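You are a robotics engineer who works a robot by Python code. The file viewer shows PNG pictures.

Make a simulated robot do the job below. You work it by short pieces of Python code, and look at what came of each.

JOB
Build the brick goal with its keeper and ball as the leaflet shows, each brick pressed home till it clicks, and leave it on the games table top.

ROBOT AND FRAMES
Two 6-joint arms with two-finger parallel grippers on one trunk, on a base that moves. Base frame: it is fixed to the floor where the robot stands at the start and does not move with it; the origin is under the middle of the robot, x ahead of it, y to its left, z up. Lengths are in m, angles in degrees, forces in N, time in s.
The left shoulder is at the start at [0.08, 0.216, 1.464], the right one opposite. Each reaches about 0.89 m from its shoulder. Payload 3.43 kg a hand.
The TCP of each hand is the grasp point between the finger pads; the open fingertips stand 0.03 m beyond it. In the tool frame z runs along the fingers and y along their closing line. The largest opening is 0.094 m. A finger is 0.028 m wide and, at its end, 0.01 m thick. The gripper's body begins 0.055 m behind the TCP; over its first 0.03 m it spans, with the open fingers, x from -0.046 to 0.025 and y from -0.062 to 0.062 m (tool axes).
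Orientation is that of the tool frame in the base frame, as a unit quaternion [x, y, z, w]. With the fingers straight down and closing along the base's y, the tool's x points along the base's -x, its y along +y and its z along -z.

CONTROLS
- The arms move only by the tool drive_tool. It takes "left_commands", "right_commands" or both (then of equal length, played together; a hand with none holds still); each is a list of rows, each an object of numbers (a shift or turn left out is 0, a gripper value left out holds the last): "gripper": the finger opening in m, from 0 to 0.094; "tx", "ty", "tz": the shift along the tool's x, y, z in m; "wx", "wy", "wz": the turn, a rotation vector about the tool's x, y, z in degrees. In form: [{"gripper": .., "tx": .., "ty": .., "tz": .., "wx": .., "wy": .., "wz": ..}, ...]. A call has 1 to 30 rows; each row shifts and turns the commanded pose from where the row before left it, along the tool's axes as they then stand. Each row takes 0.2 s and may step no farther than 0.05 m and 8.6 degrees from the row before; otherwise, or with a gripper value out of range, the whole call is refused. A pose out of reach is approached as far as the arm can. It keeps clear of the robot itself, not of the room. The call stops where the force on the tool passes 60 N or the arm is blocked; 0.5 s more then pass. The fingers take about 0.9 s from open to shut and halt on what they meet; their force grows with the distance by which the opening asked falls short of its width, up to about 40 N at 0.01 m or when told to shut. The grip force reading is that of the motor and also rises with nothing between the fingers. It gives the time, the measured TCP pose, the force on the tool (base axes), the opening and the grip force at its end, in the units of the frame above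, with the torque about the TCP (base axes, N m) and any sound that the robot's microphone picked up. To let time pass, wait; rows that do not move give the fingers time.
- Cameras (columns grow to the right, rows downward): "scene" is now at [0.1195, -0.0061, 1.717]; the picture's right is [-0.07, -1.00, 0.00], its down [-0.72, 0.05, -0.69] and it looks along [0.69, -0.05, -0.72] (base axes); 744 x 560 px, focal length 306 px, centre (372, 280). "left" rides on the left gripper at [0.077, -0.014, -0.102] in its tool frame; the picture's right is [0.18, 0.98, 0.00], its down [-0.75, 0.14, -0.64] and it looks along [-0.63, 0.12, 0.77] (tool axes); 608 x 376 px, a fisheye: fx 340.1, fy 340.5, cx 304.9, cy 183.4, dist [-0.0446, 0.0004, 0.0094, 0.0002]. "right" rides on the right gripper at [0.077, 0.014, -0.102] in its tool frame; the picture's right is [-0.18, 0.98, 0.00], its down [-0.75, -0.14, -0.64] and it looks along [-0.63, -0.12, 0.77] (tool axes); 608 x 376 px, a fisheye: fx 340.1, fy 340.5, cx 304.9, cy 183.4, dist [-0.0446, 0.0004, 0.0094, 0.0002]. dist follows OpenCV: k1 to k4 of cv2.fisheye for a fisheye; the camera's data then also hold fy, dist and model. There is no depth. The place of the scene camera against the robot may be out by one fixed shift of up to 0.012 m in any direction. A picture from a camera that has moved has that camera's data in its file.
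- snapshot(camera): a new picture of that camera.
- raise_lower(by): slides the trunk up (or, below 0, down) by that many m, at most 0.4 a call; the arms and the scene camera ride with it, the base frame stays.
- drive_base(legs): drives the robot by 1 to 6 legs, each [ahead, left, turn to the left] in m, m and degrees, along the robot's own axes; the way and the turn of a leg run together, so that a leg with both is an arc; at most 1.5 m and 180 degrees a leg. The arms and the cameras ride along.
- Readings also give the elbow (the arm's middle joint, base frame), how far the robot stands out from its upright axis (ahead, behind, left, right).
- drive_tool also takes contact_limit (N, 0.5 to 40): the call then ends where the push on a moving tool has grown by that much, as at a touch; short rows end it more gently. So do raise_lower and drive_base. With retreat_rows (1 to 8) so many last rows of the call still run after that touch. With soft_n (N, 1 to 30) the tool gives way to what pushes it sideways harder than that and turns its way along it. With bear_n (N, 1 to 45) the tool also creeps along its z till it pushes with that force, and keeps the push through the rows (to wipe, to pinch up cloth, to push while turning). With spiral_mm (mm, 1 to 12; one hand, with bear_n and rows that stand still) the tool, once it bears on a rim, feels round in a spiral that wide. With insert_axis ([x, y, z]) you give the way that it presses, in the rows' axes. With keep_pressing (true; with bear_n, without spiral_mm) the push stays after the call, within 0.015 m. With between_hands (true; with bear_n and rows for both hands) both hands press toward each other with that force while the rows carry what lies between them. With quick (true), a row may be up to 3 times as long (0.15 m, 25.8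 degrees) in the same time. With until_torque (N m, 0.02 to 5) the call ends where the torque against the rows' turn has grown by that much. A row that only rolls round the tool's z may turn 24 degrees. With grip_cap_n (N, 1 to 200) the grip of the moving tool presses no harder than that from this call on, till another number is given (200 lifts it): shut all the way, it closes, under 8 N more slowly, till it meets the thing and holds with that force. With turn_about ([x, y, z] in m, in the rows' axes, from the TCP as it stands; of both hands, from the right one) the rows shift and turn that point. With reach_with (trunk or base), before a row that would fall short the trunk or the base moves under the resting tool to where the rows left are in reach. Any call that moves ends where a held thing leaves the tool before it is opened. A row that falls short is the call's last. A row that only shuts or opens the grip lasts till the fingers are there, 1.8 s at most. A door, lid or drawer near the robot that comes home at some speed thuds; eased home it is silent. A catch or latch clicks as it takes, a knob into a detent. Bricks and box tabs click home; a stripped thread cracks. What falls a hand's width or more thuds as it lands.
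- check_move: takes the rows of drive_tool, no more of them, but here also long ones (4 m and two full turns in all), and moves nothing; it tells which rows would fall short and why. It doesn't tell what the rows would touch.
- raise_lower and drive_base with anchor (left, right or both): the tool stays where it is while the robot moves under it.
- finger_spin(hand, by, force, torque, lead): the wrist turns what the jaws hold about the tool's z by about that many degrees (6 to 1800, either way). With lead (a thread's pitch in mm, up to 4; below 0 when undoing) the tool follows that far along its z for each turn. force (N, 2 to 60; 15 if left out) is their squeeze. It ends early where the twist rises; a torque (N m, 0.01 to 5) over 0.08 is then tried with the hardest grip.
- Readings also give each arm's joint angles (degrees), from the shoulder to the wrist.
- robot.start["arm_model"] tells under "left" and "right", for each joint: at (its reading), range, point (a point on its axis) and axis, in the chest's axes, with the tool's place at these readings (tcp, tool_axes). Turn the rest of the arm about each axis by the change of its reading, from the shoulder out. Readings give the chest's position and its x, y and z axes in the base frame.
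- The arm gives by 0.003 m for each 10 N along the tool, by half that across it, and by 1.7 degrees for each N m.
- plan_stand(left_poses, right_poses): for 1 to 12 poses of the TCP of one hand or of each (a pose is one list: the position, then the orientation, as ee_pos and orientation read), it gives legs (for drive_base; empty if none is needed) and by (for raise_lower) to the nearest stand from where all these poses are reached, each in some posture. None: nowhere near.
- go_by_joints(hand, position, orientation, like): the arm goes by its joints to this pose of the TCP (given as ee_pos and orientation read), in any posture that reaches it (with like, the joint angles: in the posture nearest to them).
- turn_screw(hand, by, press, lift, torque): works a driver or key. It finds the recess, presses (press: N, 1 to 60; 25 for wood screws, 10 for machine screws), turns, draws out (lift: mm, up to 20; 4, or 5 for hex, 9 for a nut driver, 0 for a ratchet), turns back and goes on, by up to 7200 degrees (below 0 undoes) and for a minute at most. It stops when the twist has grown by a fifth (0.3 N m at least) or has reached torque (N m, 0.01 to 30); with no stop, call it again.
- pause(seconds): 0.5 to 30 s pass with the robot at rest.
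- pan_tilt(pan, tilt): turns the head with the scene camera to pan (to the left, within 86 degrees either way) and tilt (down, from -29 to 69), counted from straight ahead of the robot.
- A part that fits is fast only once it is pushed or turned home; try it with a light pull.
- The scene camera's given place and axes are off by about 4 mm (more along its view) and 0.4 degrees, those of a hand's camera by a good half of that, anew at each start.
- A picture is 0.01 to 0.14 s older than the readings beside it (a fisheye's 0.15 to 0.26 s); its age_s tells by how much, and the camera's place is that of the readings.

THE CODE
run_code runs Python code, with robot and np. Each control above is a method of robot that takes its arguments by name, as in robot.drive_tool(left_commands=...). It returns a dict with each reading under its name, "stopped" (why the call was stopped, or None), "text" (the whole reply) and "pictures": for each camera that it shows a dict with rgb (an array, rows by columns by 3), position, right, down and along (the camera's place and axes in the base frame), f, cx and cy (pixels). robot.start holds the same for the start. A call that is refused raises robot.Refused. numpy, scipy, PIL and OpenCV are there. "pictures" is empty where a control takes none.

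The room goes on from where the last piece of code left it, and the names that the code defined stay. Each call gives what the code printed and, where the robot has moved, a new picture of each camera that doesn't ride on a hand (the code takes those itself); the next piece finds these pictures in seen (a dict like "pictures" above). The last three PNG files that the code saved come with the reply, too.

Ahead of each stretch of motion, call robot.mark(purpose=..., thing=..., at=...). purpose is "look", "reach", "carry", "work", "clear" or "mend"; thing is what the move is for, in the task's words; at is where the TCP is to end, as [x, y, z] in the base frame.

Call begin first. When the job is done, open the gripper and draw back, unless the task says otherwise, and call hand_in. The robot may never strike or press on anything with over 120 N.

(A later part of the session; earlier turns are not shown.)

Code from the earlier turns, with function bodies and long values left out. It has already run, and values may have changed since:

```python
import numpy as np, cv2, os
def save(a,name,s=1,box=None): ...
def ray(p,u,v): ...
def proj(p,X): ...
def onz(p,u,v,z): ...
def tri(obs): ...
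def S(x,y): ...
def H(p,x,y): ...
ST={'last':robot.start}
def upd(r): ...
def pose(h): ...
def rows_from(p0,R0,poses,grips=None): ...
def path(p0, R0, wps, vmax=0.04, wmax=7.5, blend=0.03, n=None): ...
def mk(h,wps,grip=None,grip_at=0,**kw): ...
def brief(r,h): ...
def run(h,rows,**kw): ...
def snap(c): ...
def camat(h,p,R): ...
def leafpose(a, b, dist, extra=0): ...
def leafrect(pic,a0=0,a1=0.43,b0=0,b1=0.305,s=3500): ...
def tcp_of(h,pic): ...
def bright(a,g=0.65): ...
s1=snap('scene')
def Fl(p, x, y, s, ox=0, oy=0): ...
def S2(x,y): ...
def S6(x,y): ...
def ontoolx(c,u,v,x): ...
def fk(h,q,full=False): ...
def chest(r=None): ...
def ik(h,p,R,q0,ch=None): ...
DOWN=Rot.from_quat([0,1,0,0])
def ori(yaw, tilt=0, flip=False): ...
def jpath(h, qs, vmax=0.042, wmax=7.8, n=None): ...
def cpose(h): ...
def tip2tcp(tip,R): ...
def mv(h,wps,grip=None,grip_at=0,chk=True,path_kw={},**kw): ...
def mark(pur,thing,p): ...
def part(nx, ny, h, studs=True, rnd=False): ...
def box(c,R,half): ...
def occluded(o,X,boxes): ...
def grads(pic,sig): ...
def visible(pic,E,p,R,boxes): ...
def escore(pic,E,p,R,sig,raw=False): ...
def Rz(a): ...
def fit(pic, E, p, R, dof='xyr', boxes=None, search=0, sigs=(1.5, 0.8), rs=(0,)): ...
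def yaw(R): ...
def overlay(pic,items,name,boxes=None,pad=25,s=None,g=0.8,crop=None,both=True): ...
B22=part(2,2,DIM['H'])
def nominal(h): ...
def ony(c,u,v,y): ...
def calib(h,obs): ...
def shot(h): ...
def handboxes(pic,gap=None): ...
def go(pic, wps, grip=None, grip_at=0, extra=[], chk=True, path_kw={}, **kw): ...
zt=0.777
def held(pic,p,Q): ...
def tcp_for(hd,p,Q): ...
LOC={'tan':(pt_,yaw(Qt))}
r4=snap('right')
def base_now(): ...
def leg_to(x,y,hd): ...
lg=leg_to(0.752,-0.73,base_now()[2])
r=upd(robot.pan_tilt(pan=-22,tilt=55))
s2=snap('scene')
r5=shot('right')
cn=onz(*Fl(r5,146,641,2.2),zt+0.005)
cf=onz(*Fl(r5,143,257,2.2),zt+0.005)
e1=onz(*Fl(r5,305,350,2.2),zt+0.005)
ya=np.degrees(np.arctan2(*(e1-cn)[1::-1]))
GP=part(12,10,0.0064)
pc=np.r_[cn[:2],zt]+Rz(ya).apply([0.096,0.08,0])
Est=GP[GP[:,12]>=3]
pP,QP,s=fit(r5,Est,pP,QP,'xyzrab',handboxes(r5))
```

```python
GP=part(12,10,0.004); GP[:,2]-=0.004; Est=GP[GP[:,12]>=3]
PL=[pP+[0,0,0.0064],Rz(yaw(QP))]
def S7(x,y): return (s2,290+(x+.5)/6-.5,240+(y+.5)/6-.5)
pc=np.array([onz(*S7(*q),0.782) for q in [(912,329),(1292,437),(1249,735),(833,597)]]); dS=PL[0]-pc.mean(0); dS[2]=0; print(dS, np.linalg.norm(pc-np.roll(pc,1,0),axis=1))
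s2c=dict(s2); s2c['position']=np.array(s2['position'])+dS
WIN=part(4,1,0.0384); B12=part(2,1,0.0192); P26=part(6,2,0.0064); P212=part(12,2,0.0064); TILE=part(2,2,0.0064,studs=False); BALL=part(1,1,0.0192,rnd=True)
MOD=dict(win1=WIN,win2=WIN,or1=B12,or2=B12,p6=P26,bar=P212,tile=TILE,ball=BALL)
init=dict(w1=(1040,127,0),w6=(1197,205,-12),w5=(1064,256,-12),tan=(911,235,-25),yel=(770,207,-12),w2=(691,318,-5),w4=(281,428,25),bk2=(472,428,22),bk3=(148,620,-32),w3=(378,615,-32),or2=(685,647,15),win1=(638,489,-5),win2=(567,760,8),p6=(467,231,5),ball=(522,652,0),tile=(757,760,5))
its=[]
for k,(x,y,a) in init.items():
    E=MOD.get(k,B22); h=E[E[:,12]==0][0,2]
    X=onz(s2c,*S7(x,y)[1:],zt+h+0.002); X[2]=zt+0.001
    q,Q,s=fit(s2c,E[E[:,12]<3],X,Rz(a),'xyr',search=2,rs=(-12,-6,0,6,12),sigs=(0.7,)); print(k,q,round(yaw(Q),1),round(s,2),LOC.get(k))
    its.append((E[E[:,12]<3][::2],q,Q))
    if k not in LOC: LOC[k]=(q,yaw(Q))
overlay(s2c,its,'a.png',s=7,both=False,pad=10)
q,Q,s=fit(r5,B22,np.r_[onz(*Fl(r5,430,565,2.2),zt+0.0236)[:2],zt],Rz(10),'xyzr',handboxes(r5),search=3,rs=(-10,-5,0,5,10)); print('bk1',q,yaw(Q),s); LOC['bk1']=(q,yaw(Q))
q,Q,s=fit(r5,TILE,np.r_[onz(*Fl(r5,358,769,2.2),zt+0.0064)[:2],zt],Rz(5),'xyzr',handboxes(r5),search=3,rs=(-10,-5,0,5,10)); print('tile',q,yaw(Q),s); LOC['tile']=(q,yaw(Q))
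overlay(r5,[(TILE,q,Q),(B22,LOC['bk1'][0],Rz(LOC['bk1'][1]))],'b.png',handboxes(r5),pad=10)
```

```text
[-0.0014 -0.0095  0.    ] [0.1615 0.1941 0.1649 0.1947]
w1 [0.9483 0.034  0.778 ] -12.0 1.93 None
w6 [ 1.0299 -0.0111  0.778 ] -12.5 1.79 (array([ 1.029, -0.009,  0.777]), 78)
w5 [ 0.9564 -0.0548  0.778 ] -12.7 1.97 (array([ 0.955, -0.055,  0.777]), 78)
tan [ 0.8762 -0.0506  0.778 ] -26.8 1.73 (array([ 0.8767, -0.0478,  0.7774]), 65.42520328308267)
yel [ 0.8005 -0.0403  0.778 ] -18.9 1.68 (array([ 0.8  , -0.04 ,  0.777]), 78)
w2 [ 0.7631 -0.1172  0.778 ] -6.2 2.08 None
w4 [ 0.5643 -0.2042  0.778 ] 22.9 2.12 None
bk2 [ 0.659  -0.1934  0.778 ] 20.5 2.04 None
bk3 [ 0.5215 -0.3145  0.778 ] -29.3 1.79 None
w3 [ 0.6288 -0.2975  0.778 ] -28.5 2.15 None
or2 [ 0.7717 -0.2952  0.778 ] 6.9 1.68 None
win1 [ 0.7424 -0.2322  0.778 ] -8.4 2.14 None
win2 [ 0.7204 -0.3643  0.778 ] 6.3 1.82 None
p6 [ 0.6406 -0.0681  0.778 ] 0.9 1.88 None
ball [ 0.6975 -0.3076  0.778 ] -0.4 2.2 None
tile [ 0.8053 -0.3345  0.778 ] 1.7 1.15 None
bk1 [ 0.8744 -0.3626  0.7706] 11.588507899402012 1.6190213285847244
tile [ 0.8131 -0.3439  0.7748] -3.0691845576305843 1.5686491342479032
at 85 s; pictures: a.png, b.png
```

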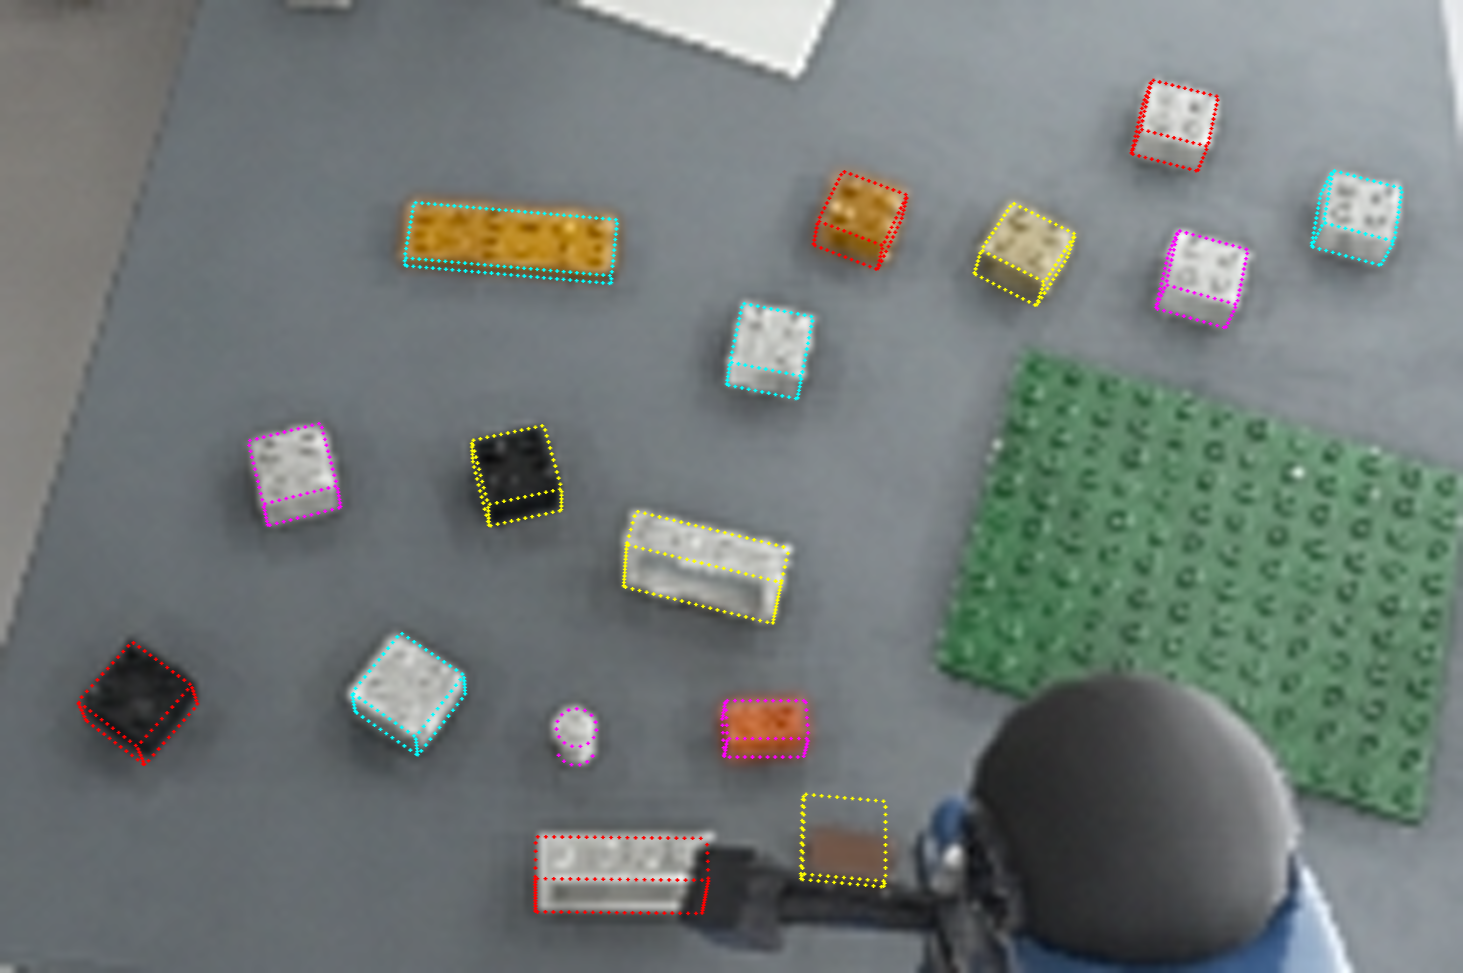

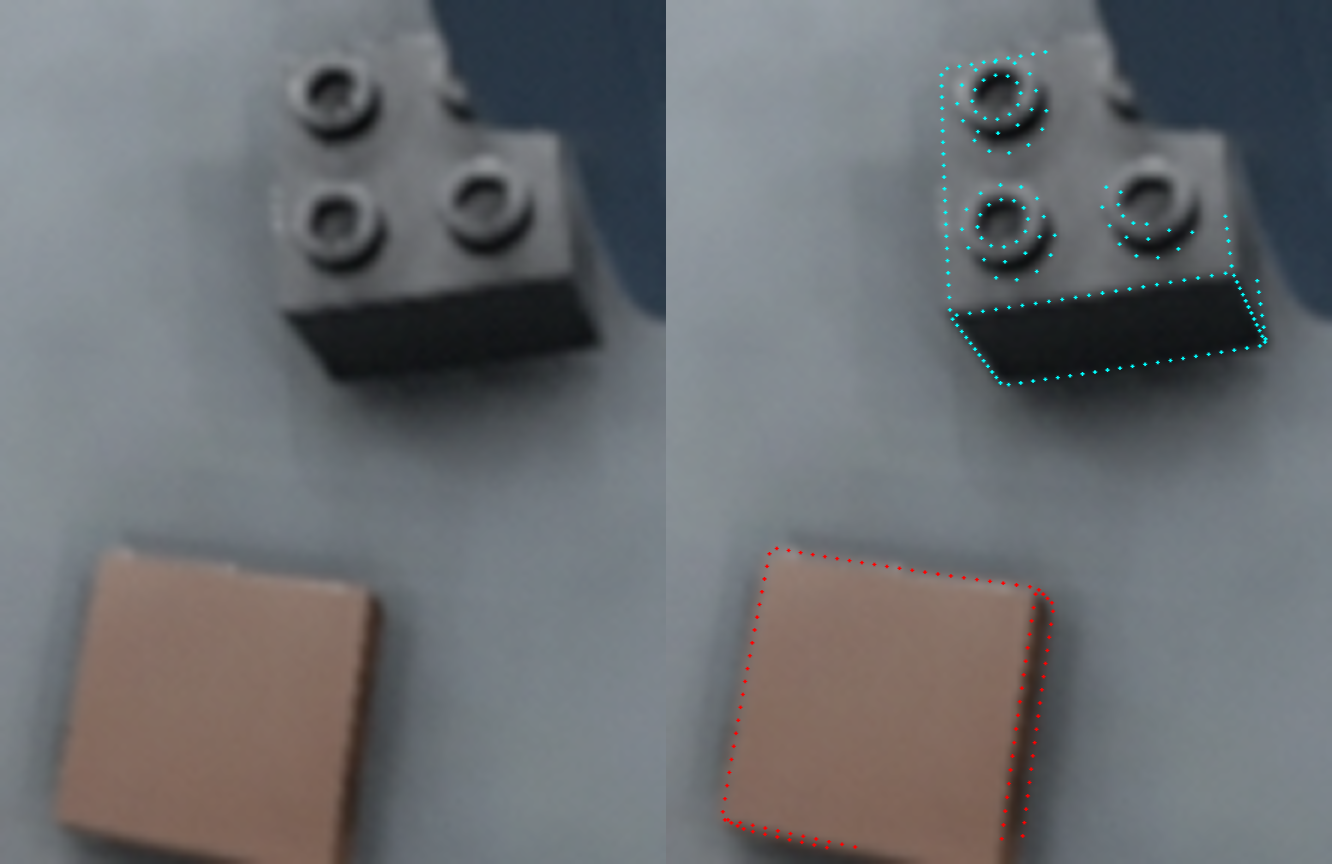

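```python
zt=0.778
LOC['bk1']=(np.array([0.870,-0.364,zt]),11.6); LOC['tile']=(np.array([0.812,-0.344,zt]),-3); LOC['or1']=(np.array([0.921,-0.368,zt]),90)
def settle(h):
    pic=shot(h)
    for _ in range(4):
        p2=shot(h); d=np.linalg.norm(p2['tcp']-pic['tcp']); pic=p2
        if d<0.0002: break
    return pic
def near(a,ref,sym): return a+sym*np.round((ref-a)/sym)
def hover_pick(h,k,heading,thing,tipz,via=[],grip=0.052,back=0.008,pic=None,grip_at=0):
    q,a=LOC[k]; R=ori(heading); P=tip2tcp(np.r_[q[:2],tipz]-Rz(heading).apply([back,0,0]),R)
    mark('reach',thing,P)
    go(pic or shot(h),via+[(P,R)],grip=grip,grip_at=grip_at)
    return settle(h)
def see_pick(pic,k,search=5,name='a.png'):
    E=MOD.get(k,B22); q,a=LOC[k]; bx=handboxes(pic)
    q,Q,s=fit(pic,E,np.r_[q[:2],zt],Rz(a),'xyr',bx,search=search,rs=(-6,-3,0,3,6))
    q2,Q2,s2_=fit(pic,E,q,Q,'xyzr',bx)
    print(k,'at',q,round(yaw(Q),2),round(s,2),'| free z',q2,round(s2_,2))
    LOC[k]=(q,yaw(Q)); overlay(pic,[(E,q,Q)],name,bx,pad=25); return q,Q
pic=hover_pick('right','win2',6.3,'window brick',zt+0.068,grip=0.038,pic=r5)
q,Q=see_pick(pic,'win2')
```

```text
t 87.0 stopped None right pos [ 0.7121 -0.3676  0.8761] eul [-0.24 -0.1   6.42] F [-0.7, 0.2, -0.1] T [0.02, -0.03, 0.01] gap 0.0376 0.3 q [-15.8, -12.1, 0.0, 124.4, 0.0, -112.5, 128.3]
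  + right joints allow a turn about the tool's z of [40.0, -300.0]
win2 at [ 0.7266 -0.3609  0.778 ] 6.38 1.79 | free z [ 0.7258 -0.3609  0.7795] 1.81
at 87 s; pictures: scene, a.png
```

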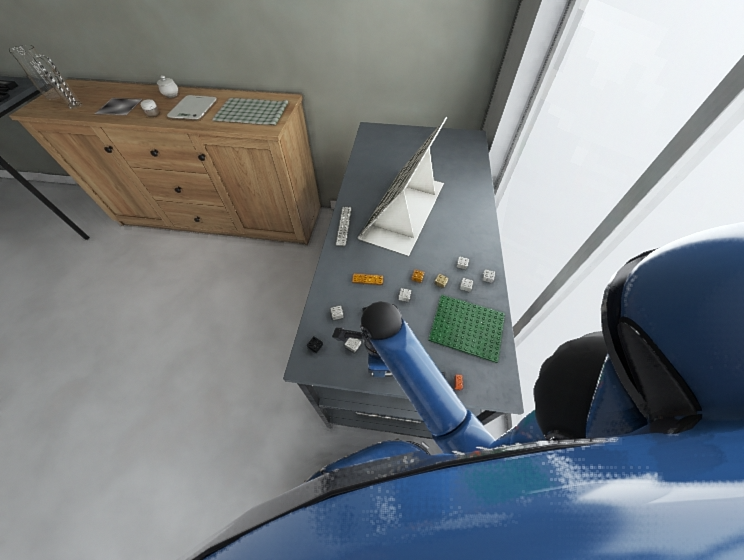

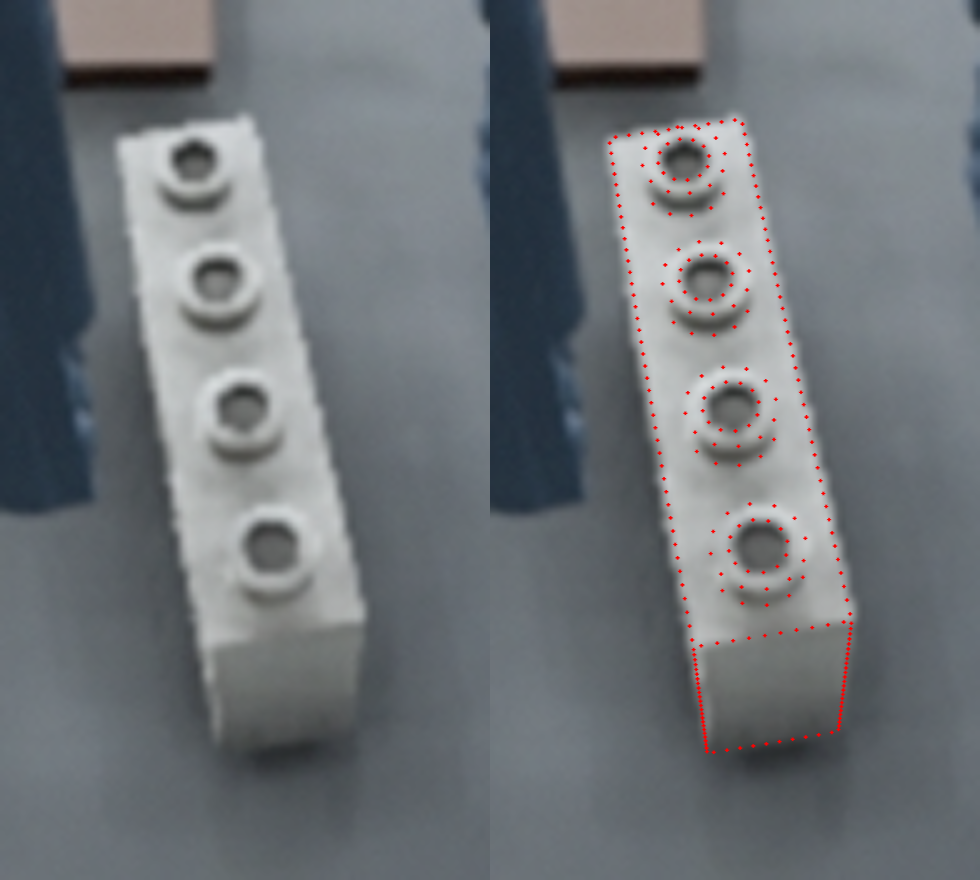

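```python
def stud(c0,r0,nc,nr,lev,PLx=None):
    P,Q=PLx or PL
    return P+Q.apply([(c0+nc/2-6)*0.016,(5-r0-nr/2)*0.016,lev])
def grasp(pic,q,heading,tipz,thing,w,**kw):
    h=pic['hand']; R=ori(heading); g=tip2tcp(np.r_[q[:2],tipz],R); mark('reach',thing,g)
    mid=np.r_[g[:2],(g[2]+pic['tcp'][2])/2]
    r=go(pic,[(mid,R),(g,R)],path_kw=dict(vmax=0.014,blend=0.01),extra=[{},{'gripper':0.0}],**kw)
    assert w-0.004<r[h+'_finger_gap']<w+0.001, 'grip'
    return shot(h)
pg=grasp(pic,q,yaw(Q),zt+0.0244,'window brick',0.016)
hq,hQ,s=fit(pg,WIN,q,Q,'xyzr',handboxes(pg),search=2); hd=held(pg,hq,hQ); print(hq,hd[0],(DOWN*hd[1]).as_euler('xyz',degrees=True),s)
overlay(pg,[(WIN,hq,hQ)],'a.png',handboxes(pg))
```

```text
t 89.2 stopped None right pos [ 0.7254 -0.3596  0.8339] eul [0.25 0.45 5.96] F [-0.3, 0.3, 0.3] T [0.01, 0.03, -0.02] gap 0.0142 40.1 q [-12.3, -14.8, 0.0, 118.5, 0.2, -103.2, 125.2]
  + left_mean force [-0.16, 0.14, -0.31]
  + right_mean force [-0.02, 0.0, 0.05]
  + right joints allow a turn about the tool's z of [40.0, -290.0]
[ 0.7258 -0.3586  0.7804] [0.0005 0.0003 0.0518] [-0.3244 -0.3651 -0.2887] 1.5084943776166377
at 89 s; pictures: scene, a.png
```

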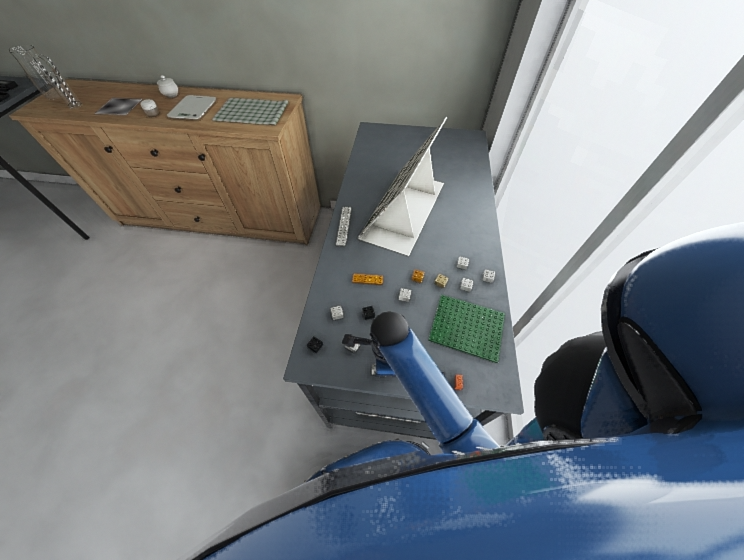

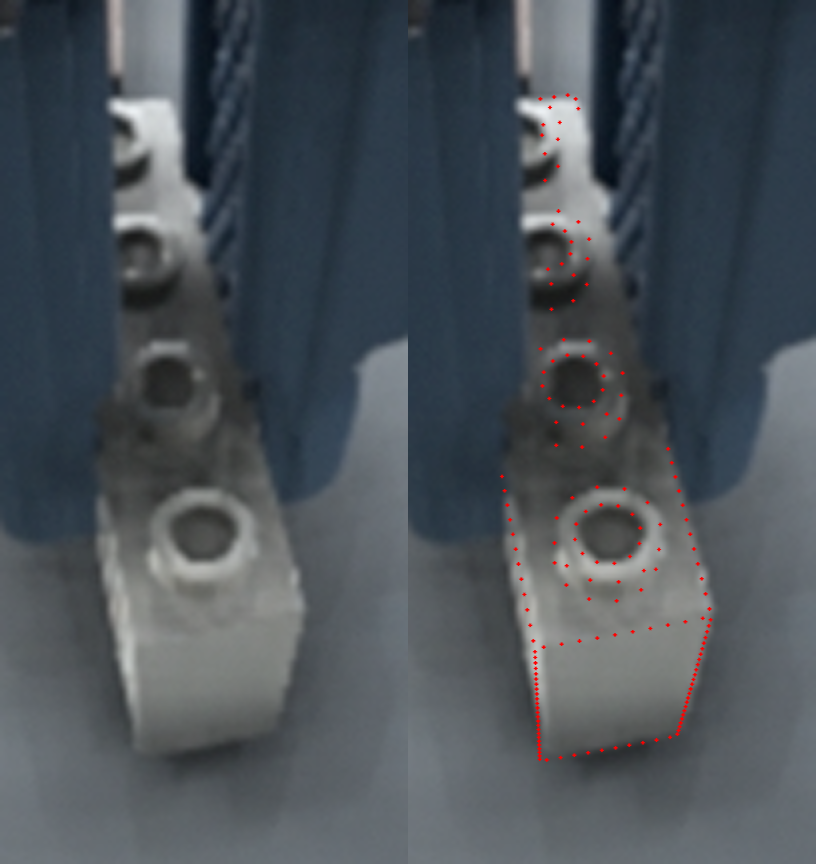

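```python
BUILT=[]  # (model, plate-frame spec)
def built_boxes(PLx=None):
    P,Q=PLx or PL
    return [box(stud(c0,r0,nc,nr,lev,(P,Q))+Q.apply([0,0,(hh+0.0044)/2]),Q,[nc*0.008+0.0005,nr*0.008+0.0005,(hh+0.0044)/2]) for (c0,r0,nc,nr,lev,hh) in BUILT]
def partbox(E,p,Q,m=0.0008):
    hi=E[:,:3].max(0); return box(p+Q.apply([0,0,hi[2]/2]),Q,[hi[0]+m,hi[1]+m,hi[2]/2+m])
def carry(pg,hd,tp,tQ,thing,lift=0.045,via=[],hov=0.010,top=None):
    P,R=tcp_for(hd,tp,tQ); R=ori(near(yaw(R*DOWN.inv()),yaw(R*DOWN.inv()),360)); P=np.array(tp)-R.apply(hd[0])
    mark('carry',thing,P); p0=pg['tcp']; z=max(p0[2]+lift,top or 0,P[2]+hov+0.012)
    go(pg,[(np.r_[p0[:2],p0[2]+lift],pg['R'])]+via+[(np.r_[P[:2],z],R),(P+[0,0,hov],R)],path_kw=dict(blend=0.02),extra=[{}])
    return settle(pg['hand'])
def see_place(pic,E,hd,spec,name='a.png',search=3,hdof='xzb',rad=0.11,crop=None):
    # plate grid and held part from one picture
    global PL
    hp=pic['tcp']+pic['R'].apply(hd[0]); hQ=pic['R']*hd[1]; hb=handboxes(pic)
    bx=hb+[partbox(E,hp,hQ)]+built_boxes()
    t=stud(*spec); loc=PL[1].inv().apply(t-PL[0]); Es=Est[np.linalg.norm(Est[:,:2]-loc[:2],axis=1)<rad]
    P,Q,s=fit(pic,Es,PL[0],PL[1],'xyzr',bx,search=search)
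    bx=hb+[partbox(E,hp,hQ)]+built_boxes((P,Q))
    P6,Q6_,s6=fit(pic,Es,P,Q,'xyzrab',bx,sigs=(0.8,))
    t4=stud(*spec,(P,Q)); t6=stud(*spec,(P6,Q6_))
    h2,hQ2,sh=fit(pic,E,hp,hQ,'xyzrab',hb,sigs=(1.0,0.7))
    Rt=pic['R'].inv()
    print('plate',P,round(yaw(Q),2),round(s,3),'n',len(visible(pic,Es,P,Q,bx)),'| 6dof',Q6_.as_euler('xyz',degrees=True),round(s6,3),'dt',(t6-t4)*1e3)
    print('held (tool,mm)',hd[0]*1e3,'-> free',Rt.apply(h2-pic['tcp'])*1e3,'rot vs tool',(hQ.inv()*hQ2).as_euler('xyz',degrees=True),round(sh,3))
    print('target-held (tool,mm)',Rt.apply(t6-hp)*1e3,'free',Rt.apply(t6-h2)*1e3,'yaw',round(near(yaw(Q6_)-yaw(hQ),0,90),2),round(near(yaw(Q6_)-yaw(hQ2),0,90),2))
    PL=[P,Q]
    cuv=proj(pic,hp)[0]; cr=crop or [int(max(0,cuv[0]-85)),0,int(min(608,cuv[0]+85)),int(min(376,cuv[1]+110))]
    overlay(pic,[(Es,P6,Q6_,bx),(E,h2,hQ2,hb)],name,crop=cr,s=5)
    return dict(t=t6,Q=Q6_,P=P6,hp=h2,hQ=hQ2,hp0=hp,hQ0=hQ)
spec=(6,0,4,1,0.0)
hd=(hd[0],DOWN.inv())
ph=carry(pg,hd,stud(*spec),PL[1],'window brick')
m=see_place(ph,WIN,hd,spec)
```

```text
t 92.2 stopped None right pos [ 1.0002 -0.1337  0.8437] eul [  0.14  -0.21 -12.86] F [-0.3, 1.0, -0.3] T [-0.01, 0.0, 0.0] gap 0.0141 40.0 q [42.2, 13.0, 0.0, 90.4, -0.3, -103.4, 89.4]
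  + right joints allow a turn about the tool's z of [80.0, -260.0]
plate [ 0.9541 -0.1986  0.7846] -13.04 1.994 n 1135 | 6dof [ -0.1685   0.0168 -13.0566] 1.994 dt [ 0.0372 -0.0627 -0.289 ]
held (tool,mm) [ 0.5265  0.3211 51.8278] -> free [ 0.6012 -0.2217 51.9019] rot vs tool [-1.1316 -0.1954 -0.4662] 1.639
target-held (tool,mm) [-0.1457 -3.2447  8.8103] free [-0.2205 -2.7019  8.7362] yaw -0.34 0.13
at 92 s; pictures: scene, a.png
```

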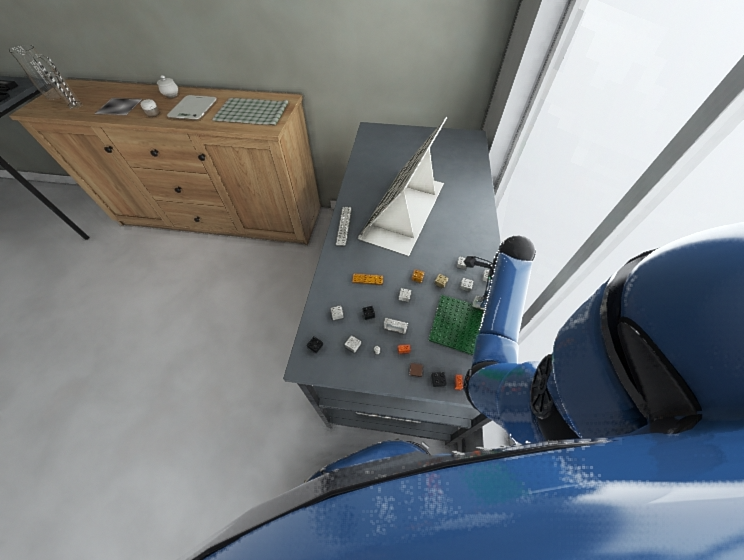

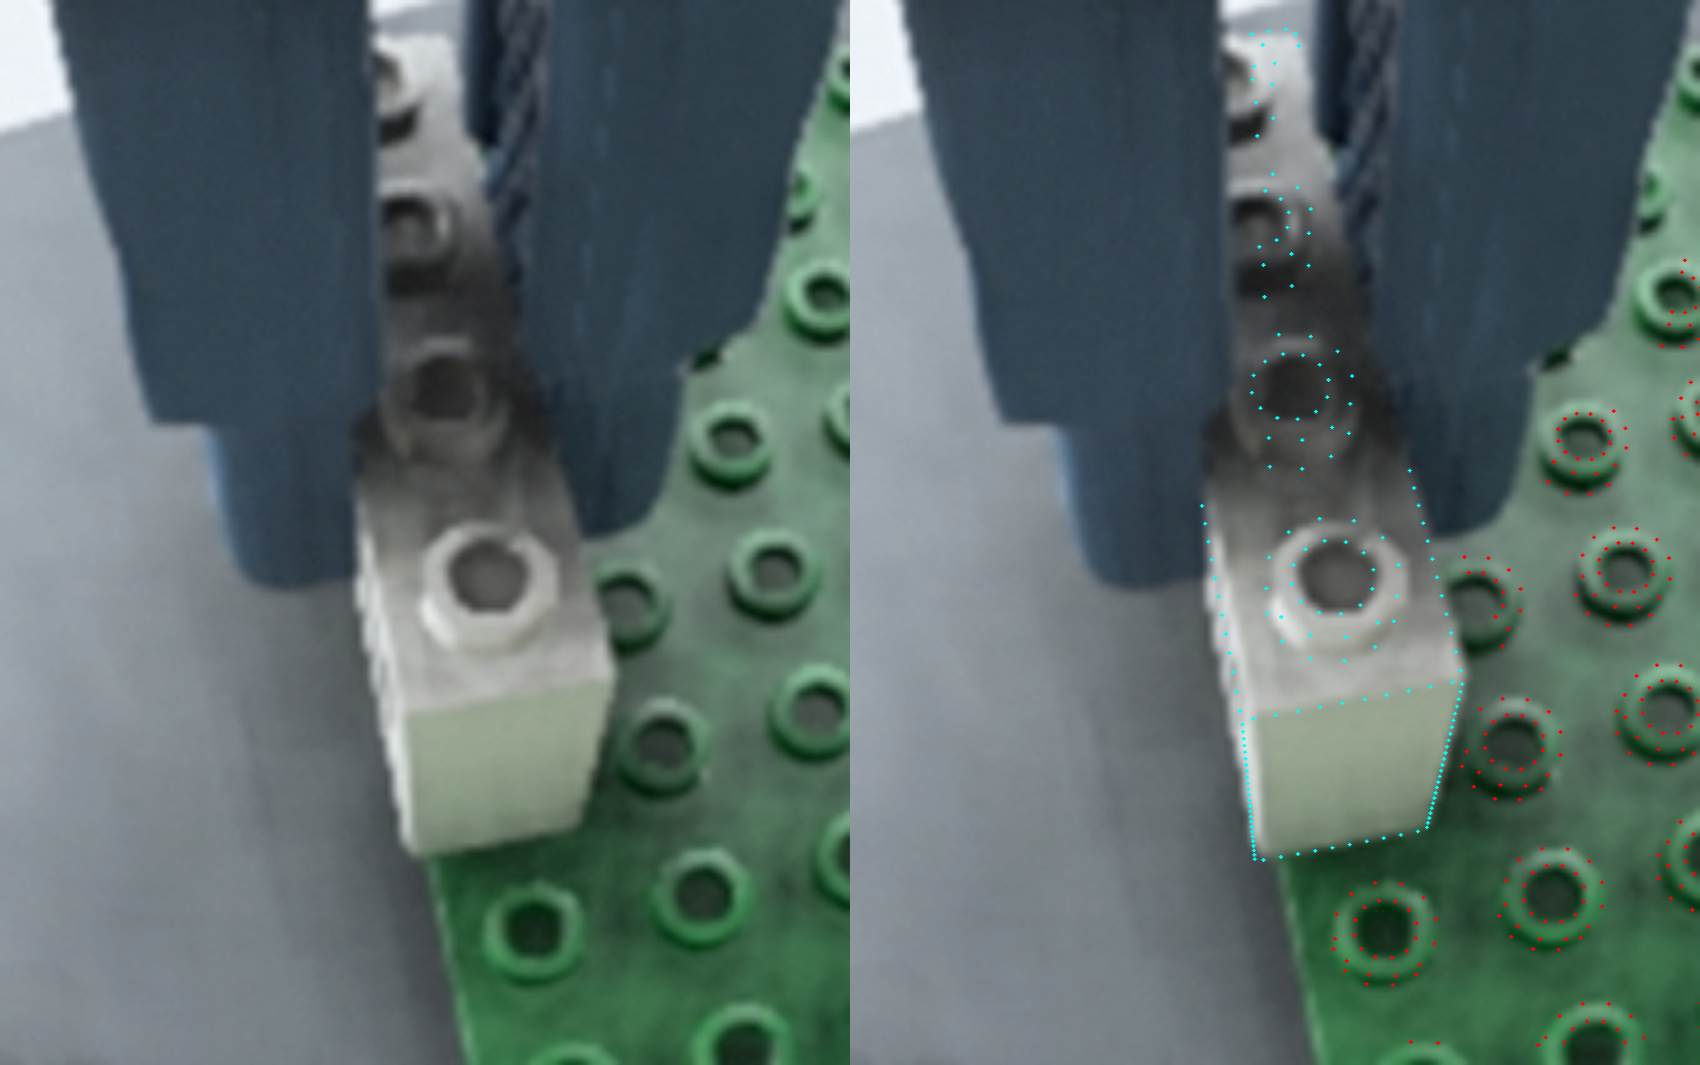

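```python
def nudge(h,d,wz=0,n=2,wx=0,wy=0):
    rows=[dict(tx=float(d[0]/n),ty=float(d[1]/n),tz=float(d[2]/n),wz=float(wz/n),wx=float(wx/n),wy=float(wy/n)) for _ in range(n)]+[{}]
    run(h,rows); return settle(h)
ph=nudge('right',[-0.0002,-0.0029,0.003])
m=see_place(ph,WIN,hd,spec)
```

```text
t 93.1 stopped None right pos [ 1.0008 -0.1375  0.843 ] eul [  0.13  -0.1  -12.86] F [0.6, -0.2, 0.9] T [-0.01, 0.01, 0.01] gap 0.0141 39.7 q [42.3, 12.3, 0.0, 90.9, -0.2, -103.2, 89.3]
  + right joints allow a turn about the tool's z of [80.0, -260.0]
plate [ 0.954  -0.1994  0.7855] -13.15 2.001 n 1080 | 6dof [ -0.3809   0.0793 -13.193 ] 2.005 dt [ 0.0681 -0.1162 -0.6203]
held (tool,mm) [ 0.5265  0.3211 51.8278] -> free [ 0.7388 -0.1754 51.8198] rot vs tool [-1.0834 -0.0862 -0.4582] 1.66
target-held (tool,mm) [-0.6021  0.3426  6.436 ] free [-0.8145  0.8391  6.4441] yaw -0.35 0.11
at 93 s; pictures: scene, a.png
```

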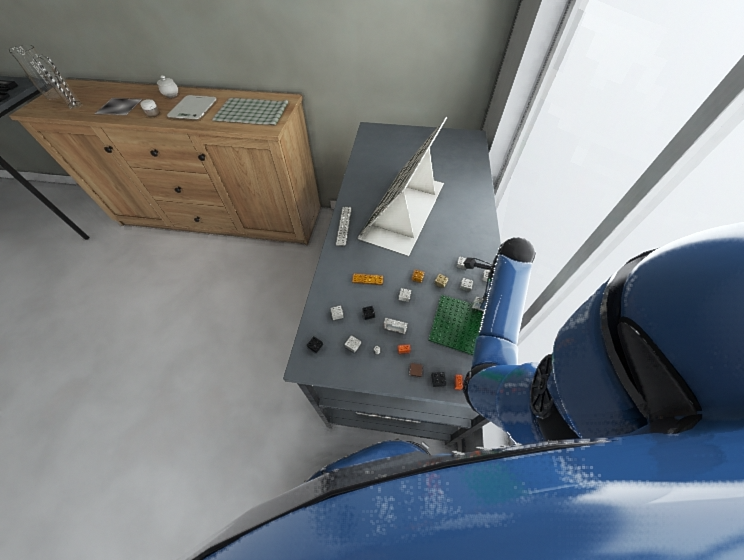

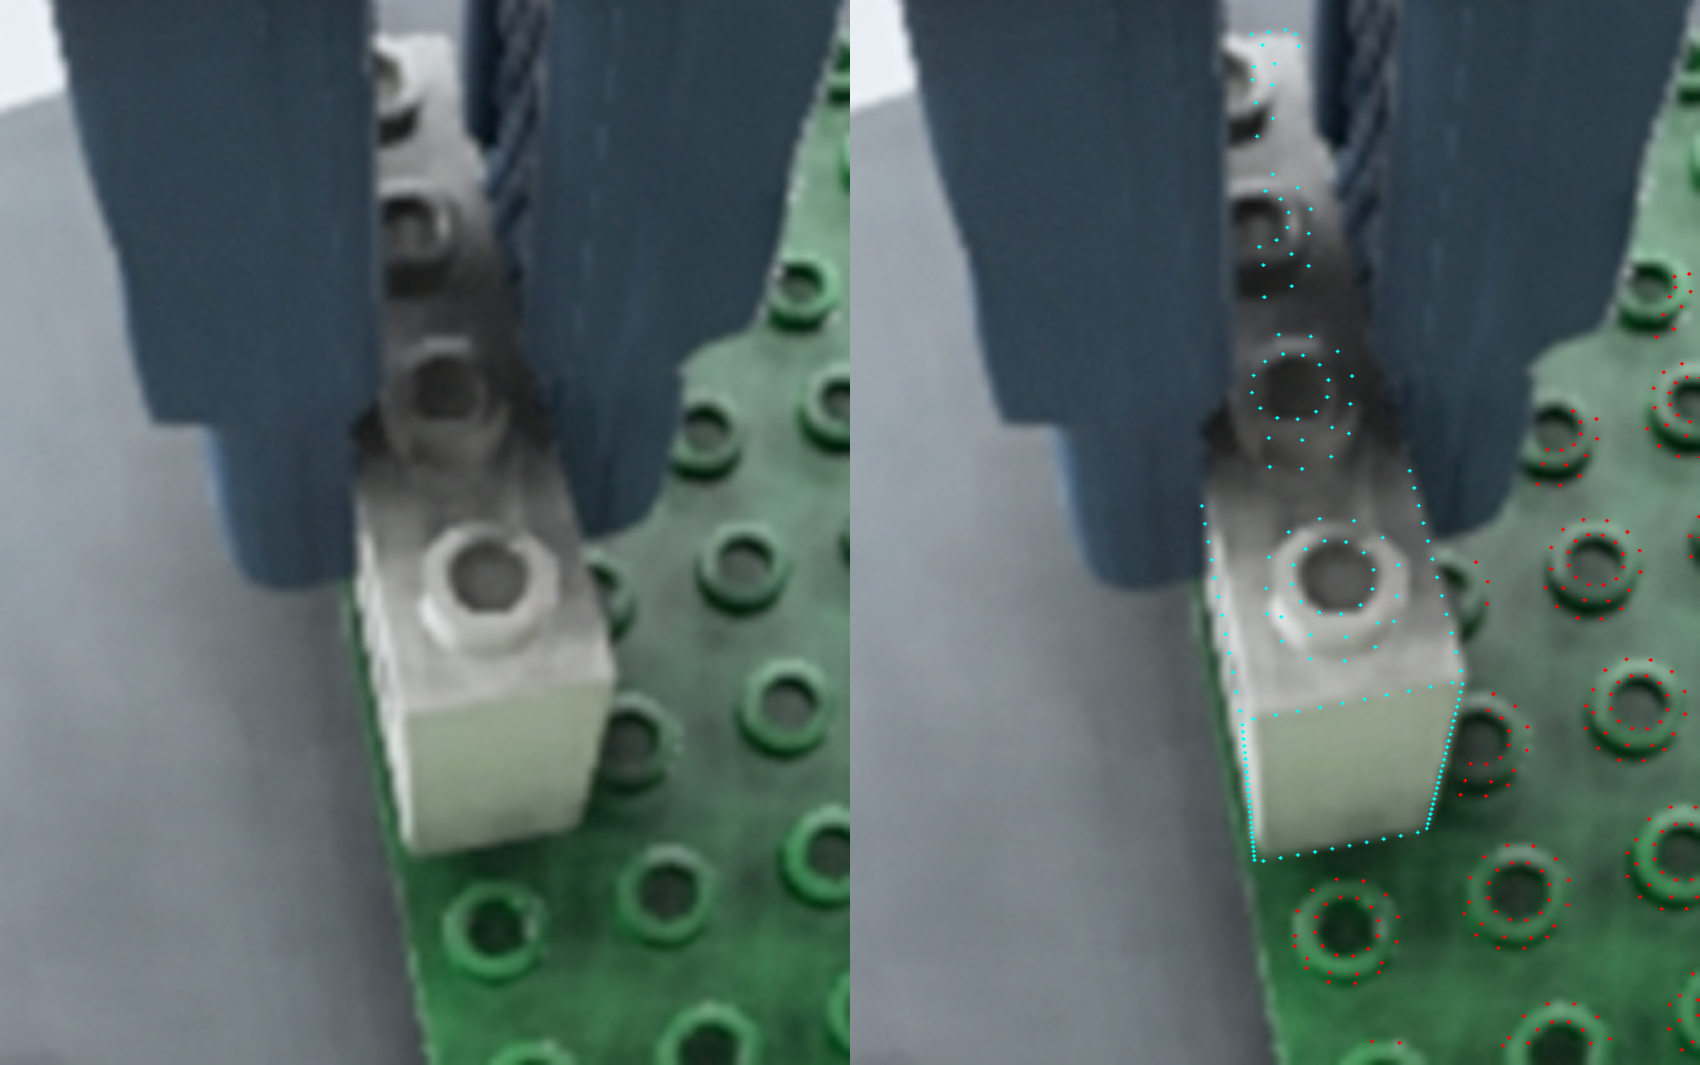

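```python
mark('work','window brick',ph['tcp']-[0,0,0.0064])
r=run('right',[dict(tx=-0.0005,ty=0.0004,tz=0.001)])
r=run('right',[{}]*3,bear_n=25,spiral_mm=2)
print(r['text'])
ph=settle('right'); m=see_place(ph,WIN,hd,spec)
```

```text
t 93.6 stopped None right pos [ 1.0011 -0.1375  0.8429] eul [  0.     0.   -12.74] F [-0.3, -0.6, 4.9] T [0.03, 0.18, 0.01] gap 0.0141 39.6 q [42.5, 12.4, 0.0, 90.6, 0.0, -103.1, 89.1]
  + right joints allow a turn about the tool's z of [80.0, -260.0]
t 97.9 stopped stopped in row 3 (right hand): it sank and bears again, or is held from two sides; the commanded pose is now the measured one right pos [ 1.0041 -0.1335  0.8378] eul [  0.32   0.27 -12.86] F [-0.4, 0.4, 4.0] T [0.01, 0.0, 0.01] gap 0.0141 40.2 q [42.7, 12.9, 0.0, 89.3, 0.4, -102.0, 89.2]
  + left_mean force [-0.13, 0.01, -0.01]
  + right_mean force [0.29, -1.22, 10.53]
  + right joints allow a turn about the tool's z of [80.0, -260.0]
  + the right tool went since the first touch [0.0015, 0.0046, -0.0044]
  + heard click
  + stopped in row 3 (right hand) it sank and bears again, or is held from two sides; the commanded pose is now the measured one
time: 97.9
left_ee_pos: [0.1685, -0.933, 0.9519]
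left_orientation: [0.968, 0.212, -0.127, 0.03]
left_contact_force: [0.3, 0.4, 0.1]
left_mean force: [-0.13, 0.01, -0.01]
left_torque: [0.01, -0.02, 0.0]
left_finger_gap: 0.0533
left_gripper_force: 0.1
left_joint angles: [86.4, 3.2, 0.0, 122.2, 0.0, -110.3, -0.6]
left_elbow: [0.4685, -0.7907, 0.9934]
right_ee_pos: [1.0041, -0.1335, 0.8378]
right_orientation: [0.112, 0.994, 0.003, -0.002]
right_contact_force: [-0.4, 0.4, 4.0]
right_mean force: [0.29, -1.22, 10.53]
right_torque: [0.01, 0.0, 0.01]
right_finger_gap: 0.0141
right_gripper_force: 40.2
right_joint angles: [42.7, 12.9, 0.0, 89.3, 0.4, -102.0, 89.2]
right_elbow: [0.9264, -0.4421, 1.0106]
right joints allow a turn about the tool's z of: [80.0, -260.0]
the right tool went since the first touch: [0.0015, 0.0046, -0.0044]
trunk travel left (down, up): [-0.688, 0.152]
robot x, y, heading: [0.7498, -0.7289, 118.7]
stands out: [0.489, 0.403, 0.636, 0.564]
chest position: [0.749, -0.7323, 1.3567]
chest axes: [[-0.4829, 0.8757, 0.0001], [-0.8757, -0.4829, -0.0002], [-0.0002, -0.0002, 1.0]]
head pan, tilt: [-22.0, 55.1]
heard: click
stopped in row 3 (right hand): it sank and bears again, or is held from two sides; the commanded pose is now the measured one
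plate [ 0.9547 -0.1962  0.7844] -12.86 1.987 n 1111 | 6dof [ -0.0421   0.1181 -12.8867] 1.99 dt [ 0.0148  0.0077 -0.032 ]
held (tool,mm) [ 0.5265  0.3211 51.8278] -> free [ 0.5703  0.3833 52.0824] rot vs tool [-0.1583 -0.1254  0.2833] 1.629
target-held (tool,mm) [-0.5408 -0.839   1.4854] free [-0.5847 -0.9013  1.2308] yaw -0.07 -0.36
at 98 s; pictures: scene, a.png
```

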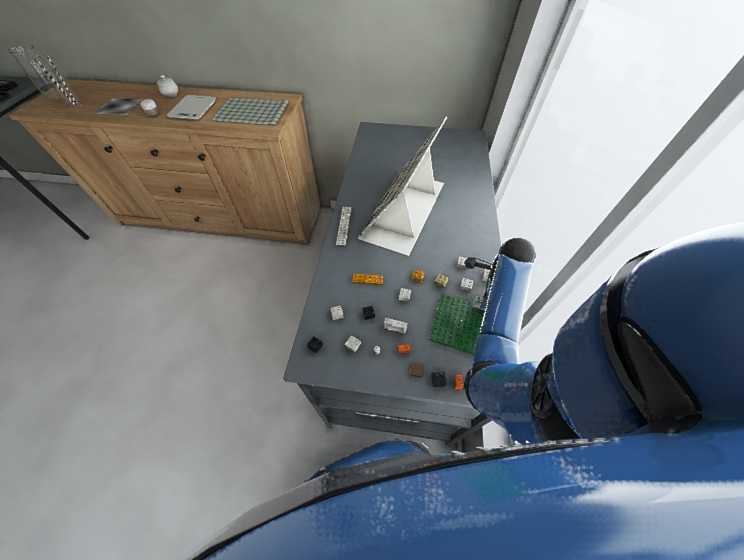

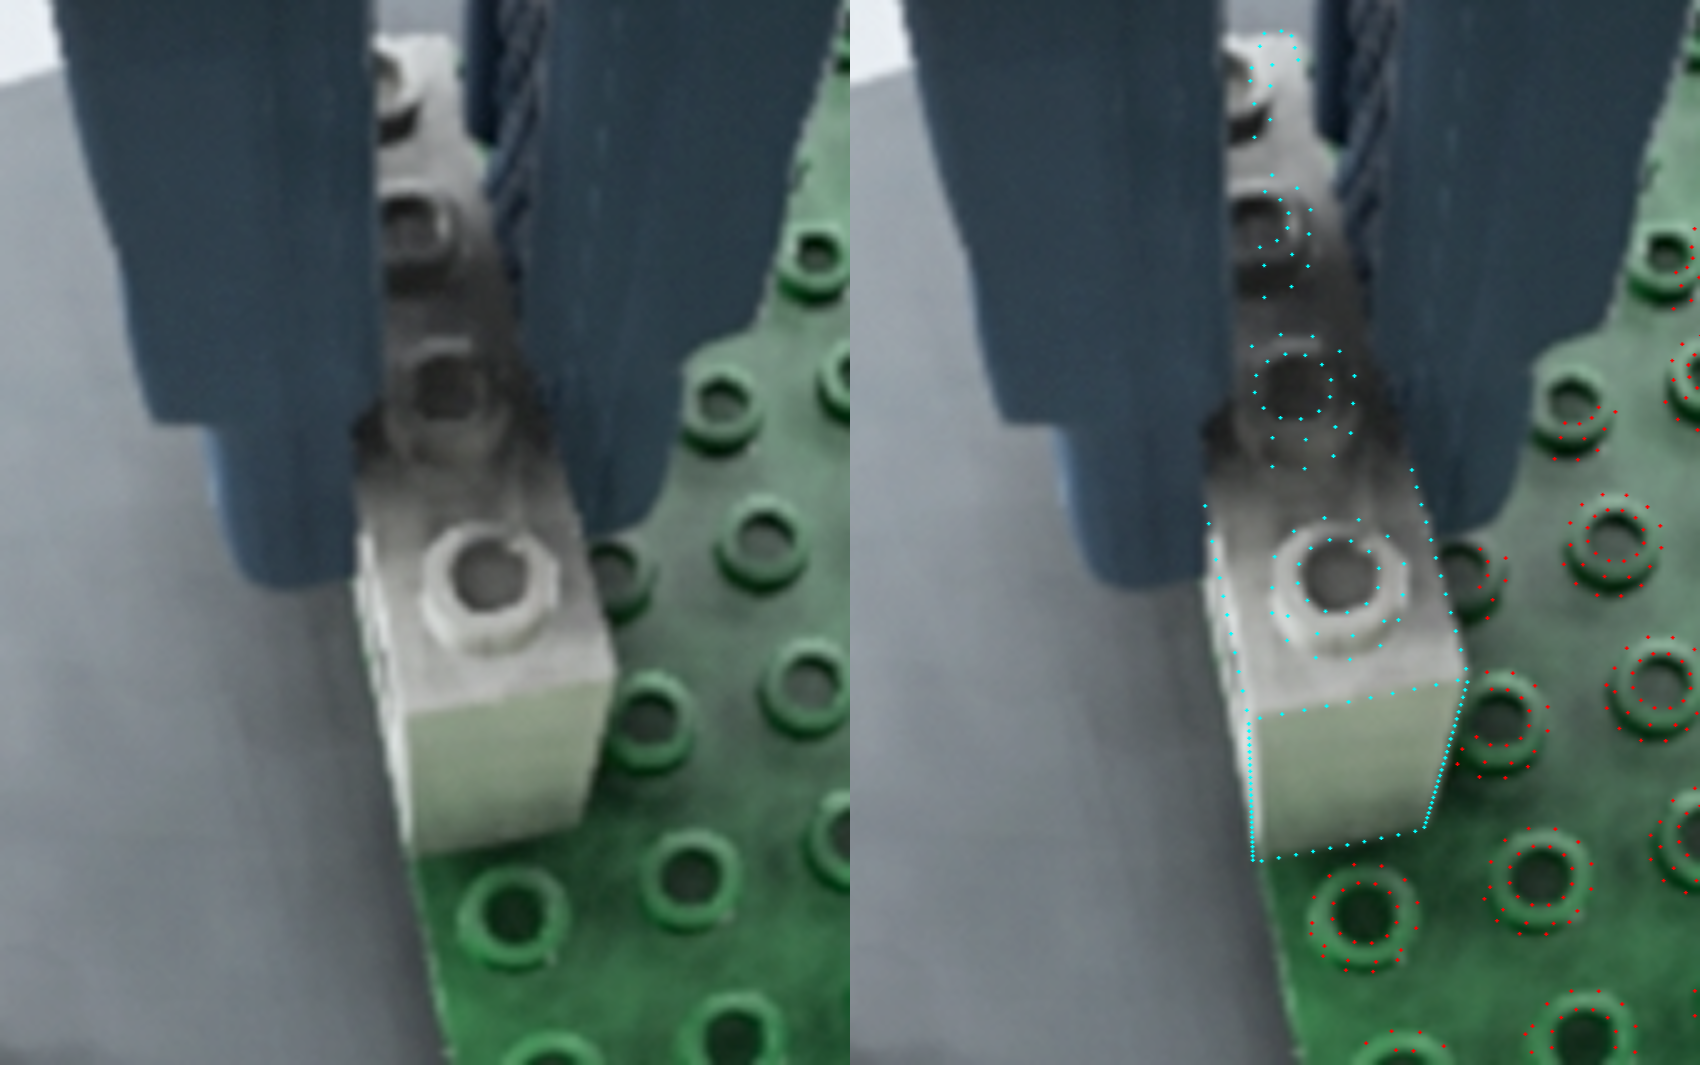

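```python
def brief(r,h):
    p,R=pose(h)
    print('t',r['time'],h,'pos',p,'eul',np.round((R*DOWN.inv()).as_euler('xyz',degrees=True),1),'F',r[h+'_contact_force'],'T',r[h+'_torque'],'gap',r[h+'_finger_gap'],'q',r[h+'_joint angles'],'STOP: '+r['stopped'][:110] if r['stopped'] else '')
    for k in r:
        if k not in robot.start and not any(w in k for w in('joints allow','stopped in','mean force')): print('  +',k,r[k])
    if h+'_mean force' in r: print('  mean F',r[h+'_mean force'])
def release(pic,thing,gap,up=0.028,side=(0,0)):
    h=pic['hand']; mark('clear',thing,pic['tcp']+[0,0,up])
    return run(h,[{'gripper':gap},dict(tz=-up*0.35,tx=side[0],ty=side[1]),dict(tz=-up*0.65)])
BUILT.append((6,0,4,1,0.0,0.0384))
release(ph,'window brick',0.038)
pic=hover_pick('right','win1',-8.4,'window brick',zt+0.068,grip=0.038)
q,Q=see_pick(pic,'win1',search=7)
```

```text
t 99.8 right pos [ 1.0023 -0.1358  0.8628] eul [  0.2   0.3 -12.9] F [0.1, 0.5, 0.4] T [0.0, 0.02, 0.0] gap 0.038 q [42.7, 13.1, 0.0, 93.7, 0.4, -106.6, 89.2] 
t 102.1 right pos [ 0.7319 -0.2285  0.8737] eul [-0.1 -0.  -8.4] F [-0.3, -1.0, 0.5] T [-0.01, -0.03, -0.01] gap 0.038 q [1.9, 3.7, 0.0, 107.7, 0.0, -111.5, 125.3] 
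win1 at [ 0.7453 -0.2317  0.778 ] -8.76 1.65 | free z [ 0.7451 -0.2315  0.7784] 1.66
at 102 s; pictures: scene, a.png
```

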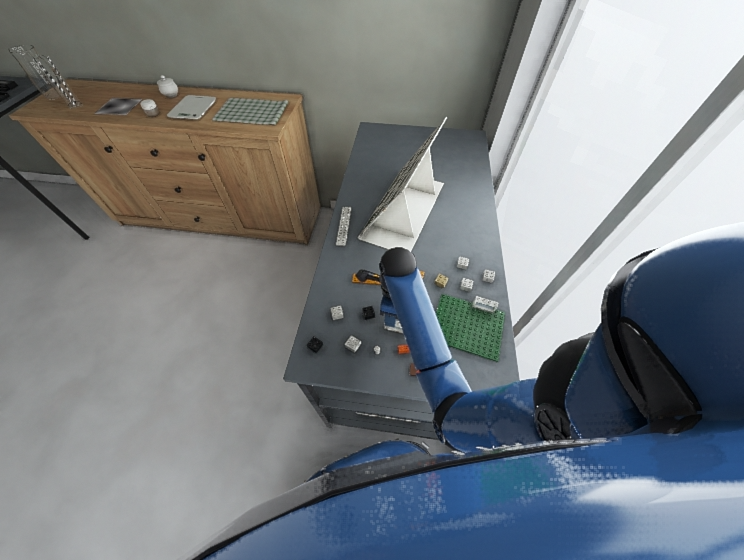

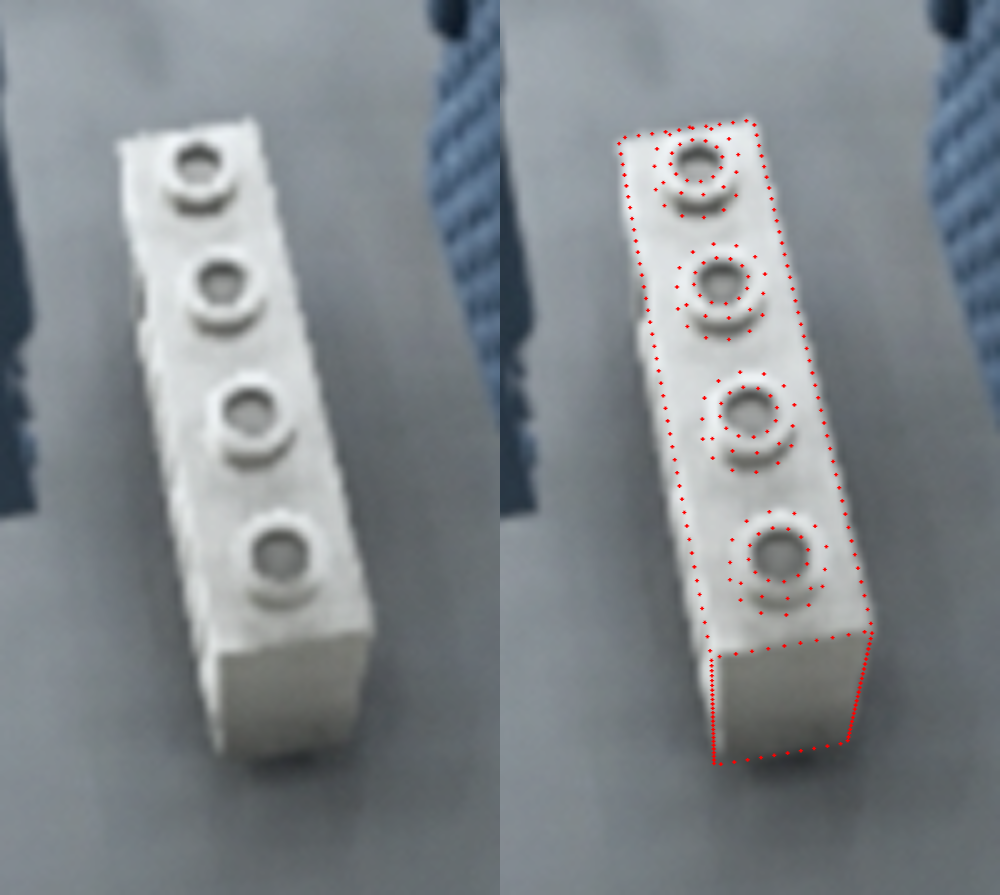

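```python
pg=grasp(pic,q,yaw(Q),zt+0.0244,'window brick',0.016)
hq,hQ,s=fit(pg,WIN,q,Q,'xyzr',handboxes(pg),search=2); hd=held(pg,hq,hQ); print(hq,hd[0],(DOWN*hd[1]).as_euler('xyz',degrees=True),s)
hd=(hd[0],DOWN.inv())
spec=(2,0,4,1,0.0)
ph=carry(pg,hd,stud(*spec)+PL[1].apply([-0.007,0,0]),PL[1],'window brick',lift=0.04,hov=0.011)
m=see_place(ph,WIN,hd,spec)
```

```text
t 104.6 right pos [ 0.7445 -0.2331  0.8346] eul [ 0.2  0.2 -8.7] F [-0.2, 0.4, -0.1] T [0.01, 0.02, -0.01] gap 0.0143 q [3.4, 0.7, 0.0, 104.1, 0.0, -104.5, 124.3] 
  mean F [-0.08, 0.17, 0.03]
[ 0.746  -0.2329  0.7775] [-0.0001 -0.0005  0.0585] [-0.324  -0.1958 -0.0238] 1.548790376943256
t 106.9 right pos [ 0.9341 -0.1186  0.8547] eul [  0.1  -0.1 -12.9] F [0.0, -0.3, 0.5] T [0.01, 0.02, -0.03] gap 0.0143 q [33.2, 14.0, 0.0, 90.9, -0.1, -104.9, 98.5] 
plate [ 0.9554 -0.1971  0.7848] -13.01 1.914 n 1054 | 6dof [ -0.0881   0.0291 -13.0221] 1.915 dt [ 0.0155 -0.0142 -0.1123]
held (tool,mm) [-0.122  -0.4545 58.4964] -> free [-0.1619 -0.7284 57.9406] rot vs tool [-0.8524 -0.6829  0.0713] 1.652
target-held (tool,mm) [-6.1301  0.2298 12.3169] free [-6.0902  0.5037 12.8727] yaw -0.15 -0.22
at 107 s; pictures: scene, a.png
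```

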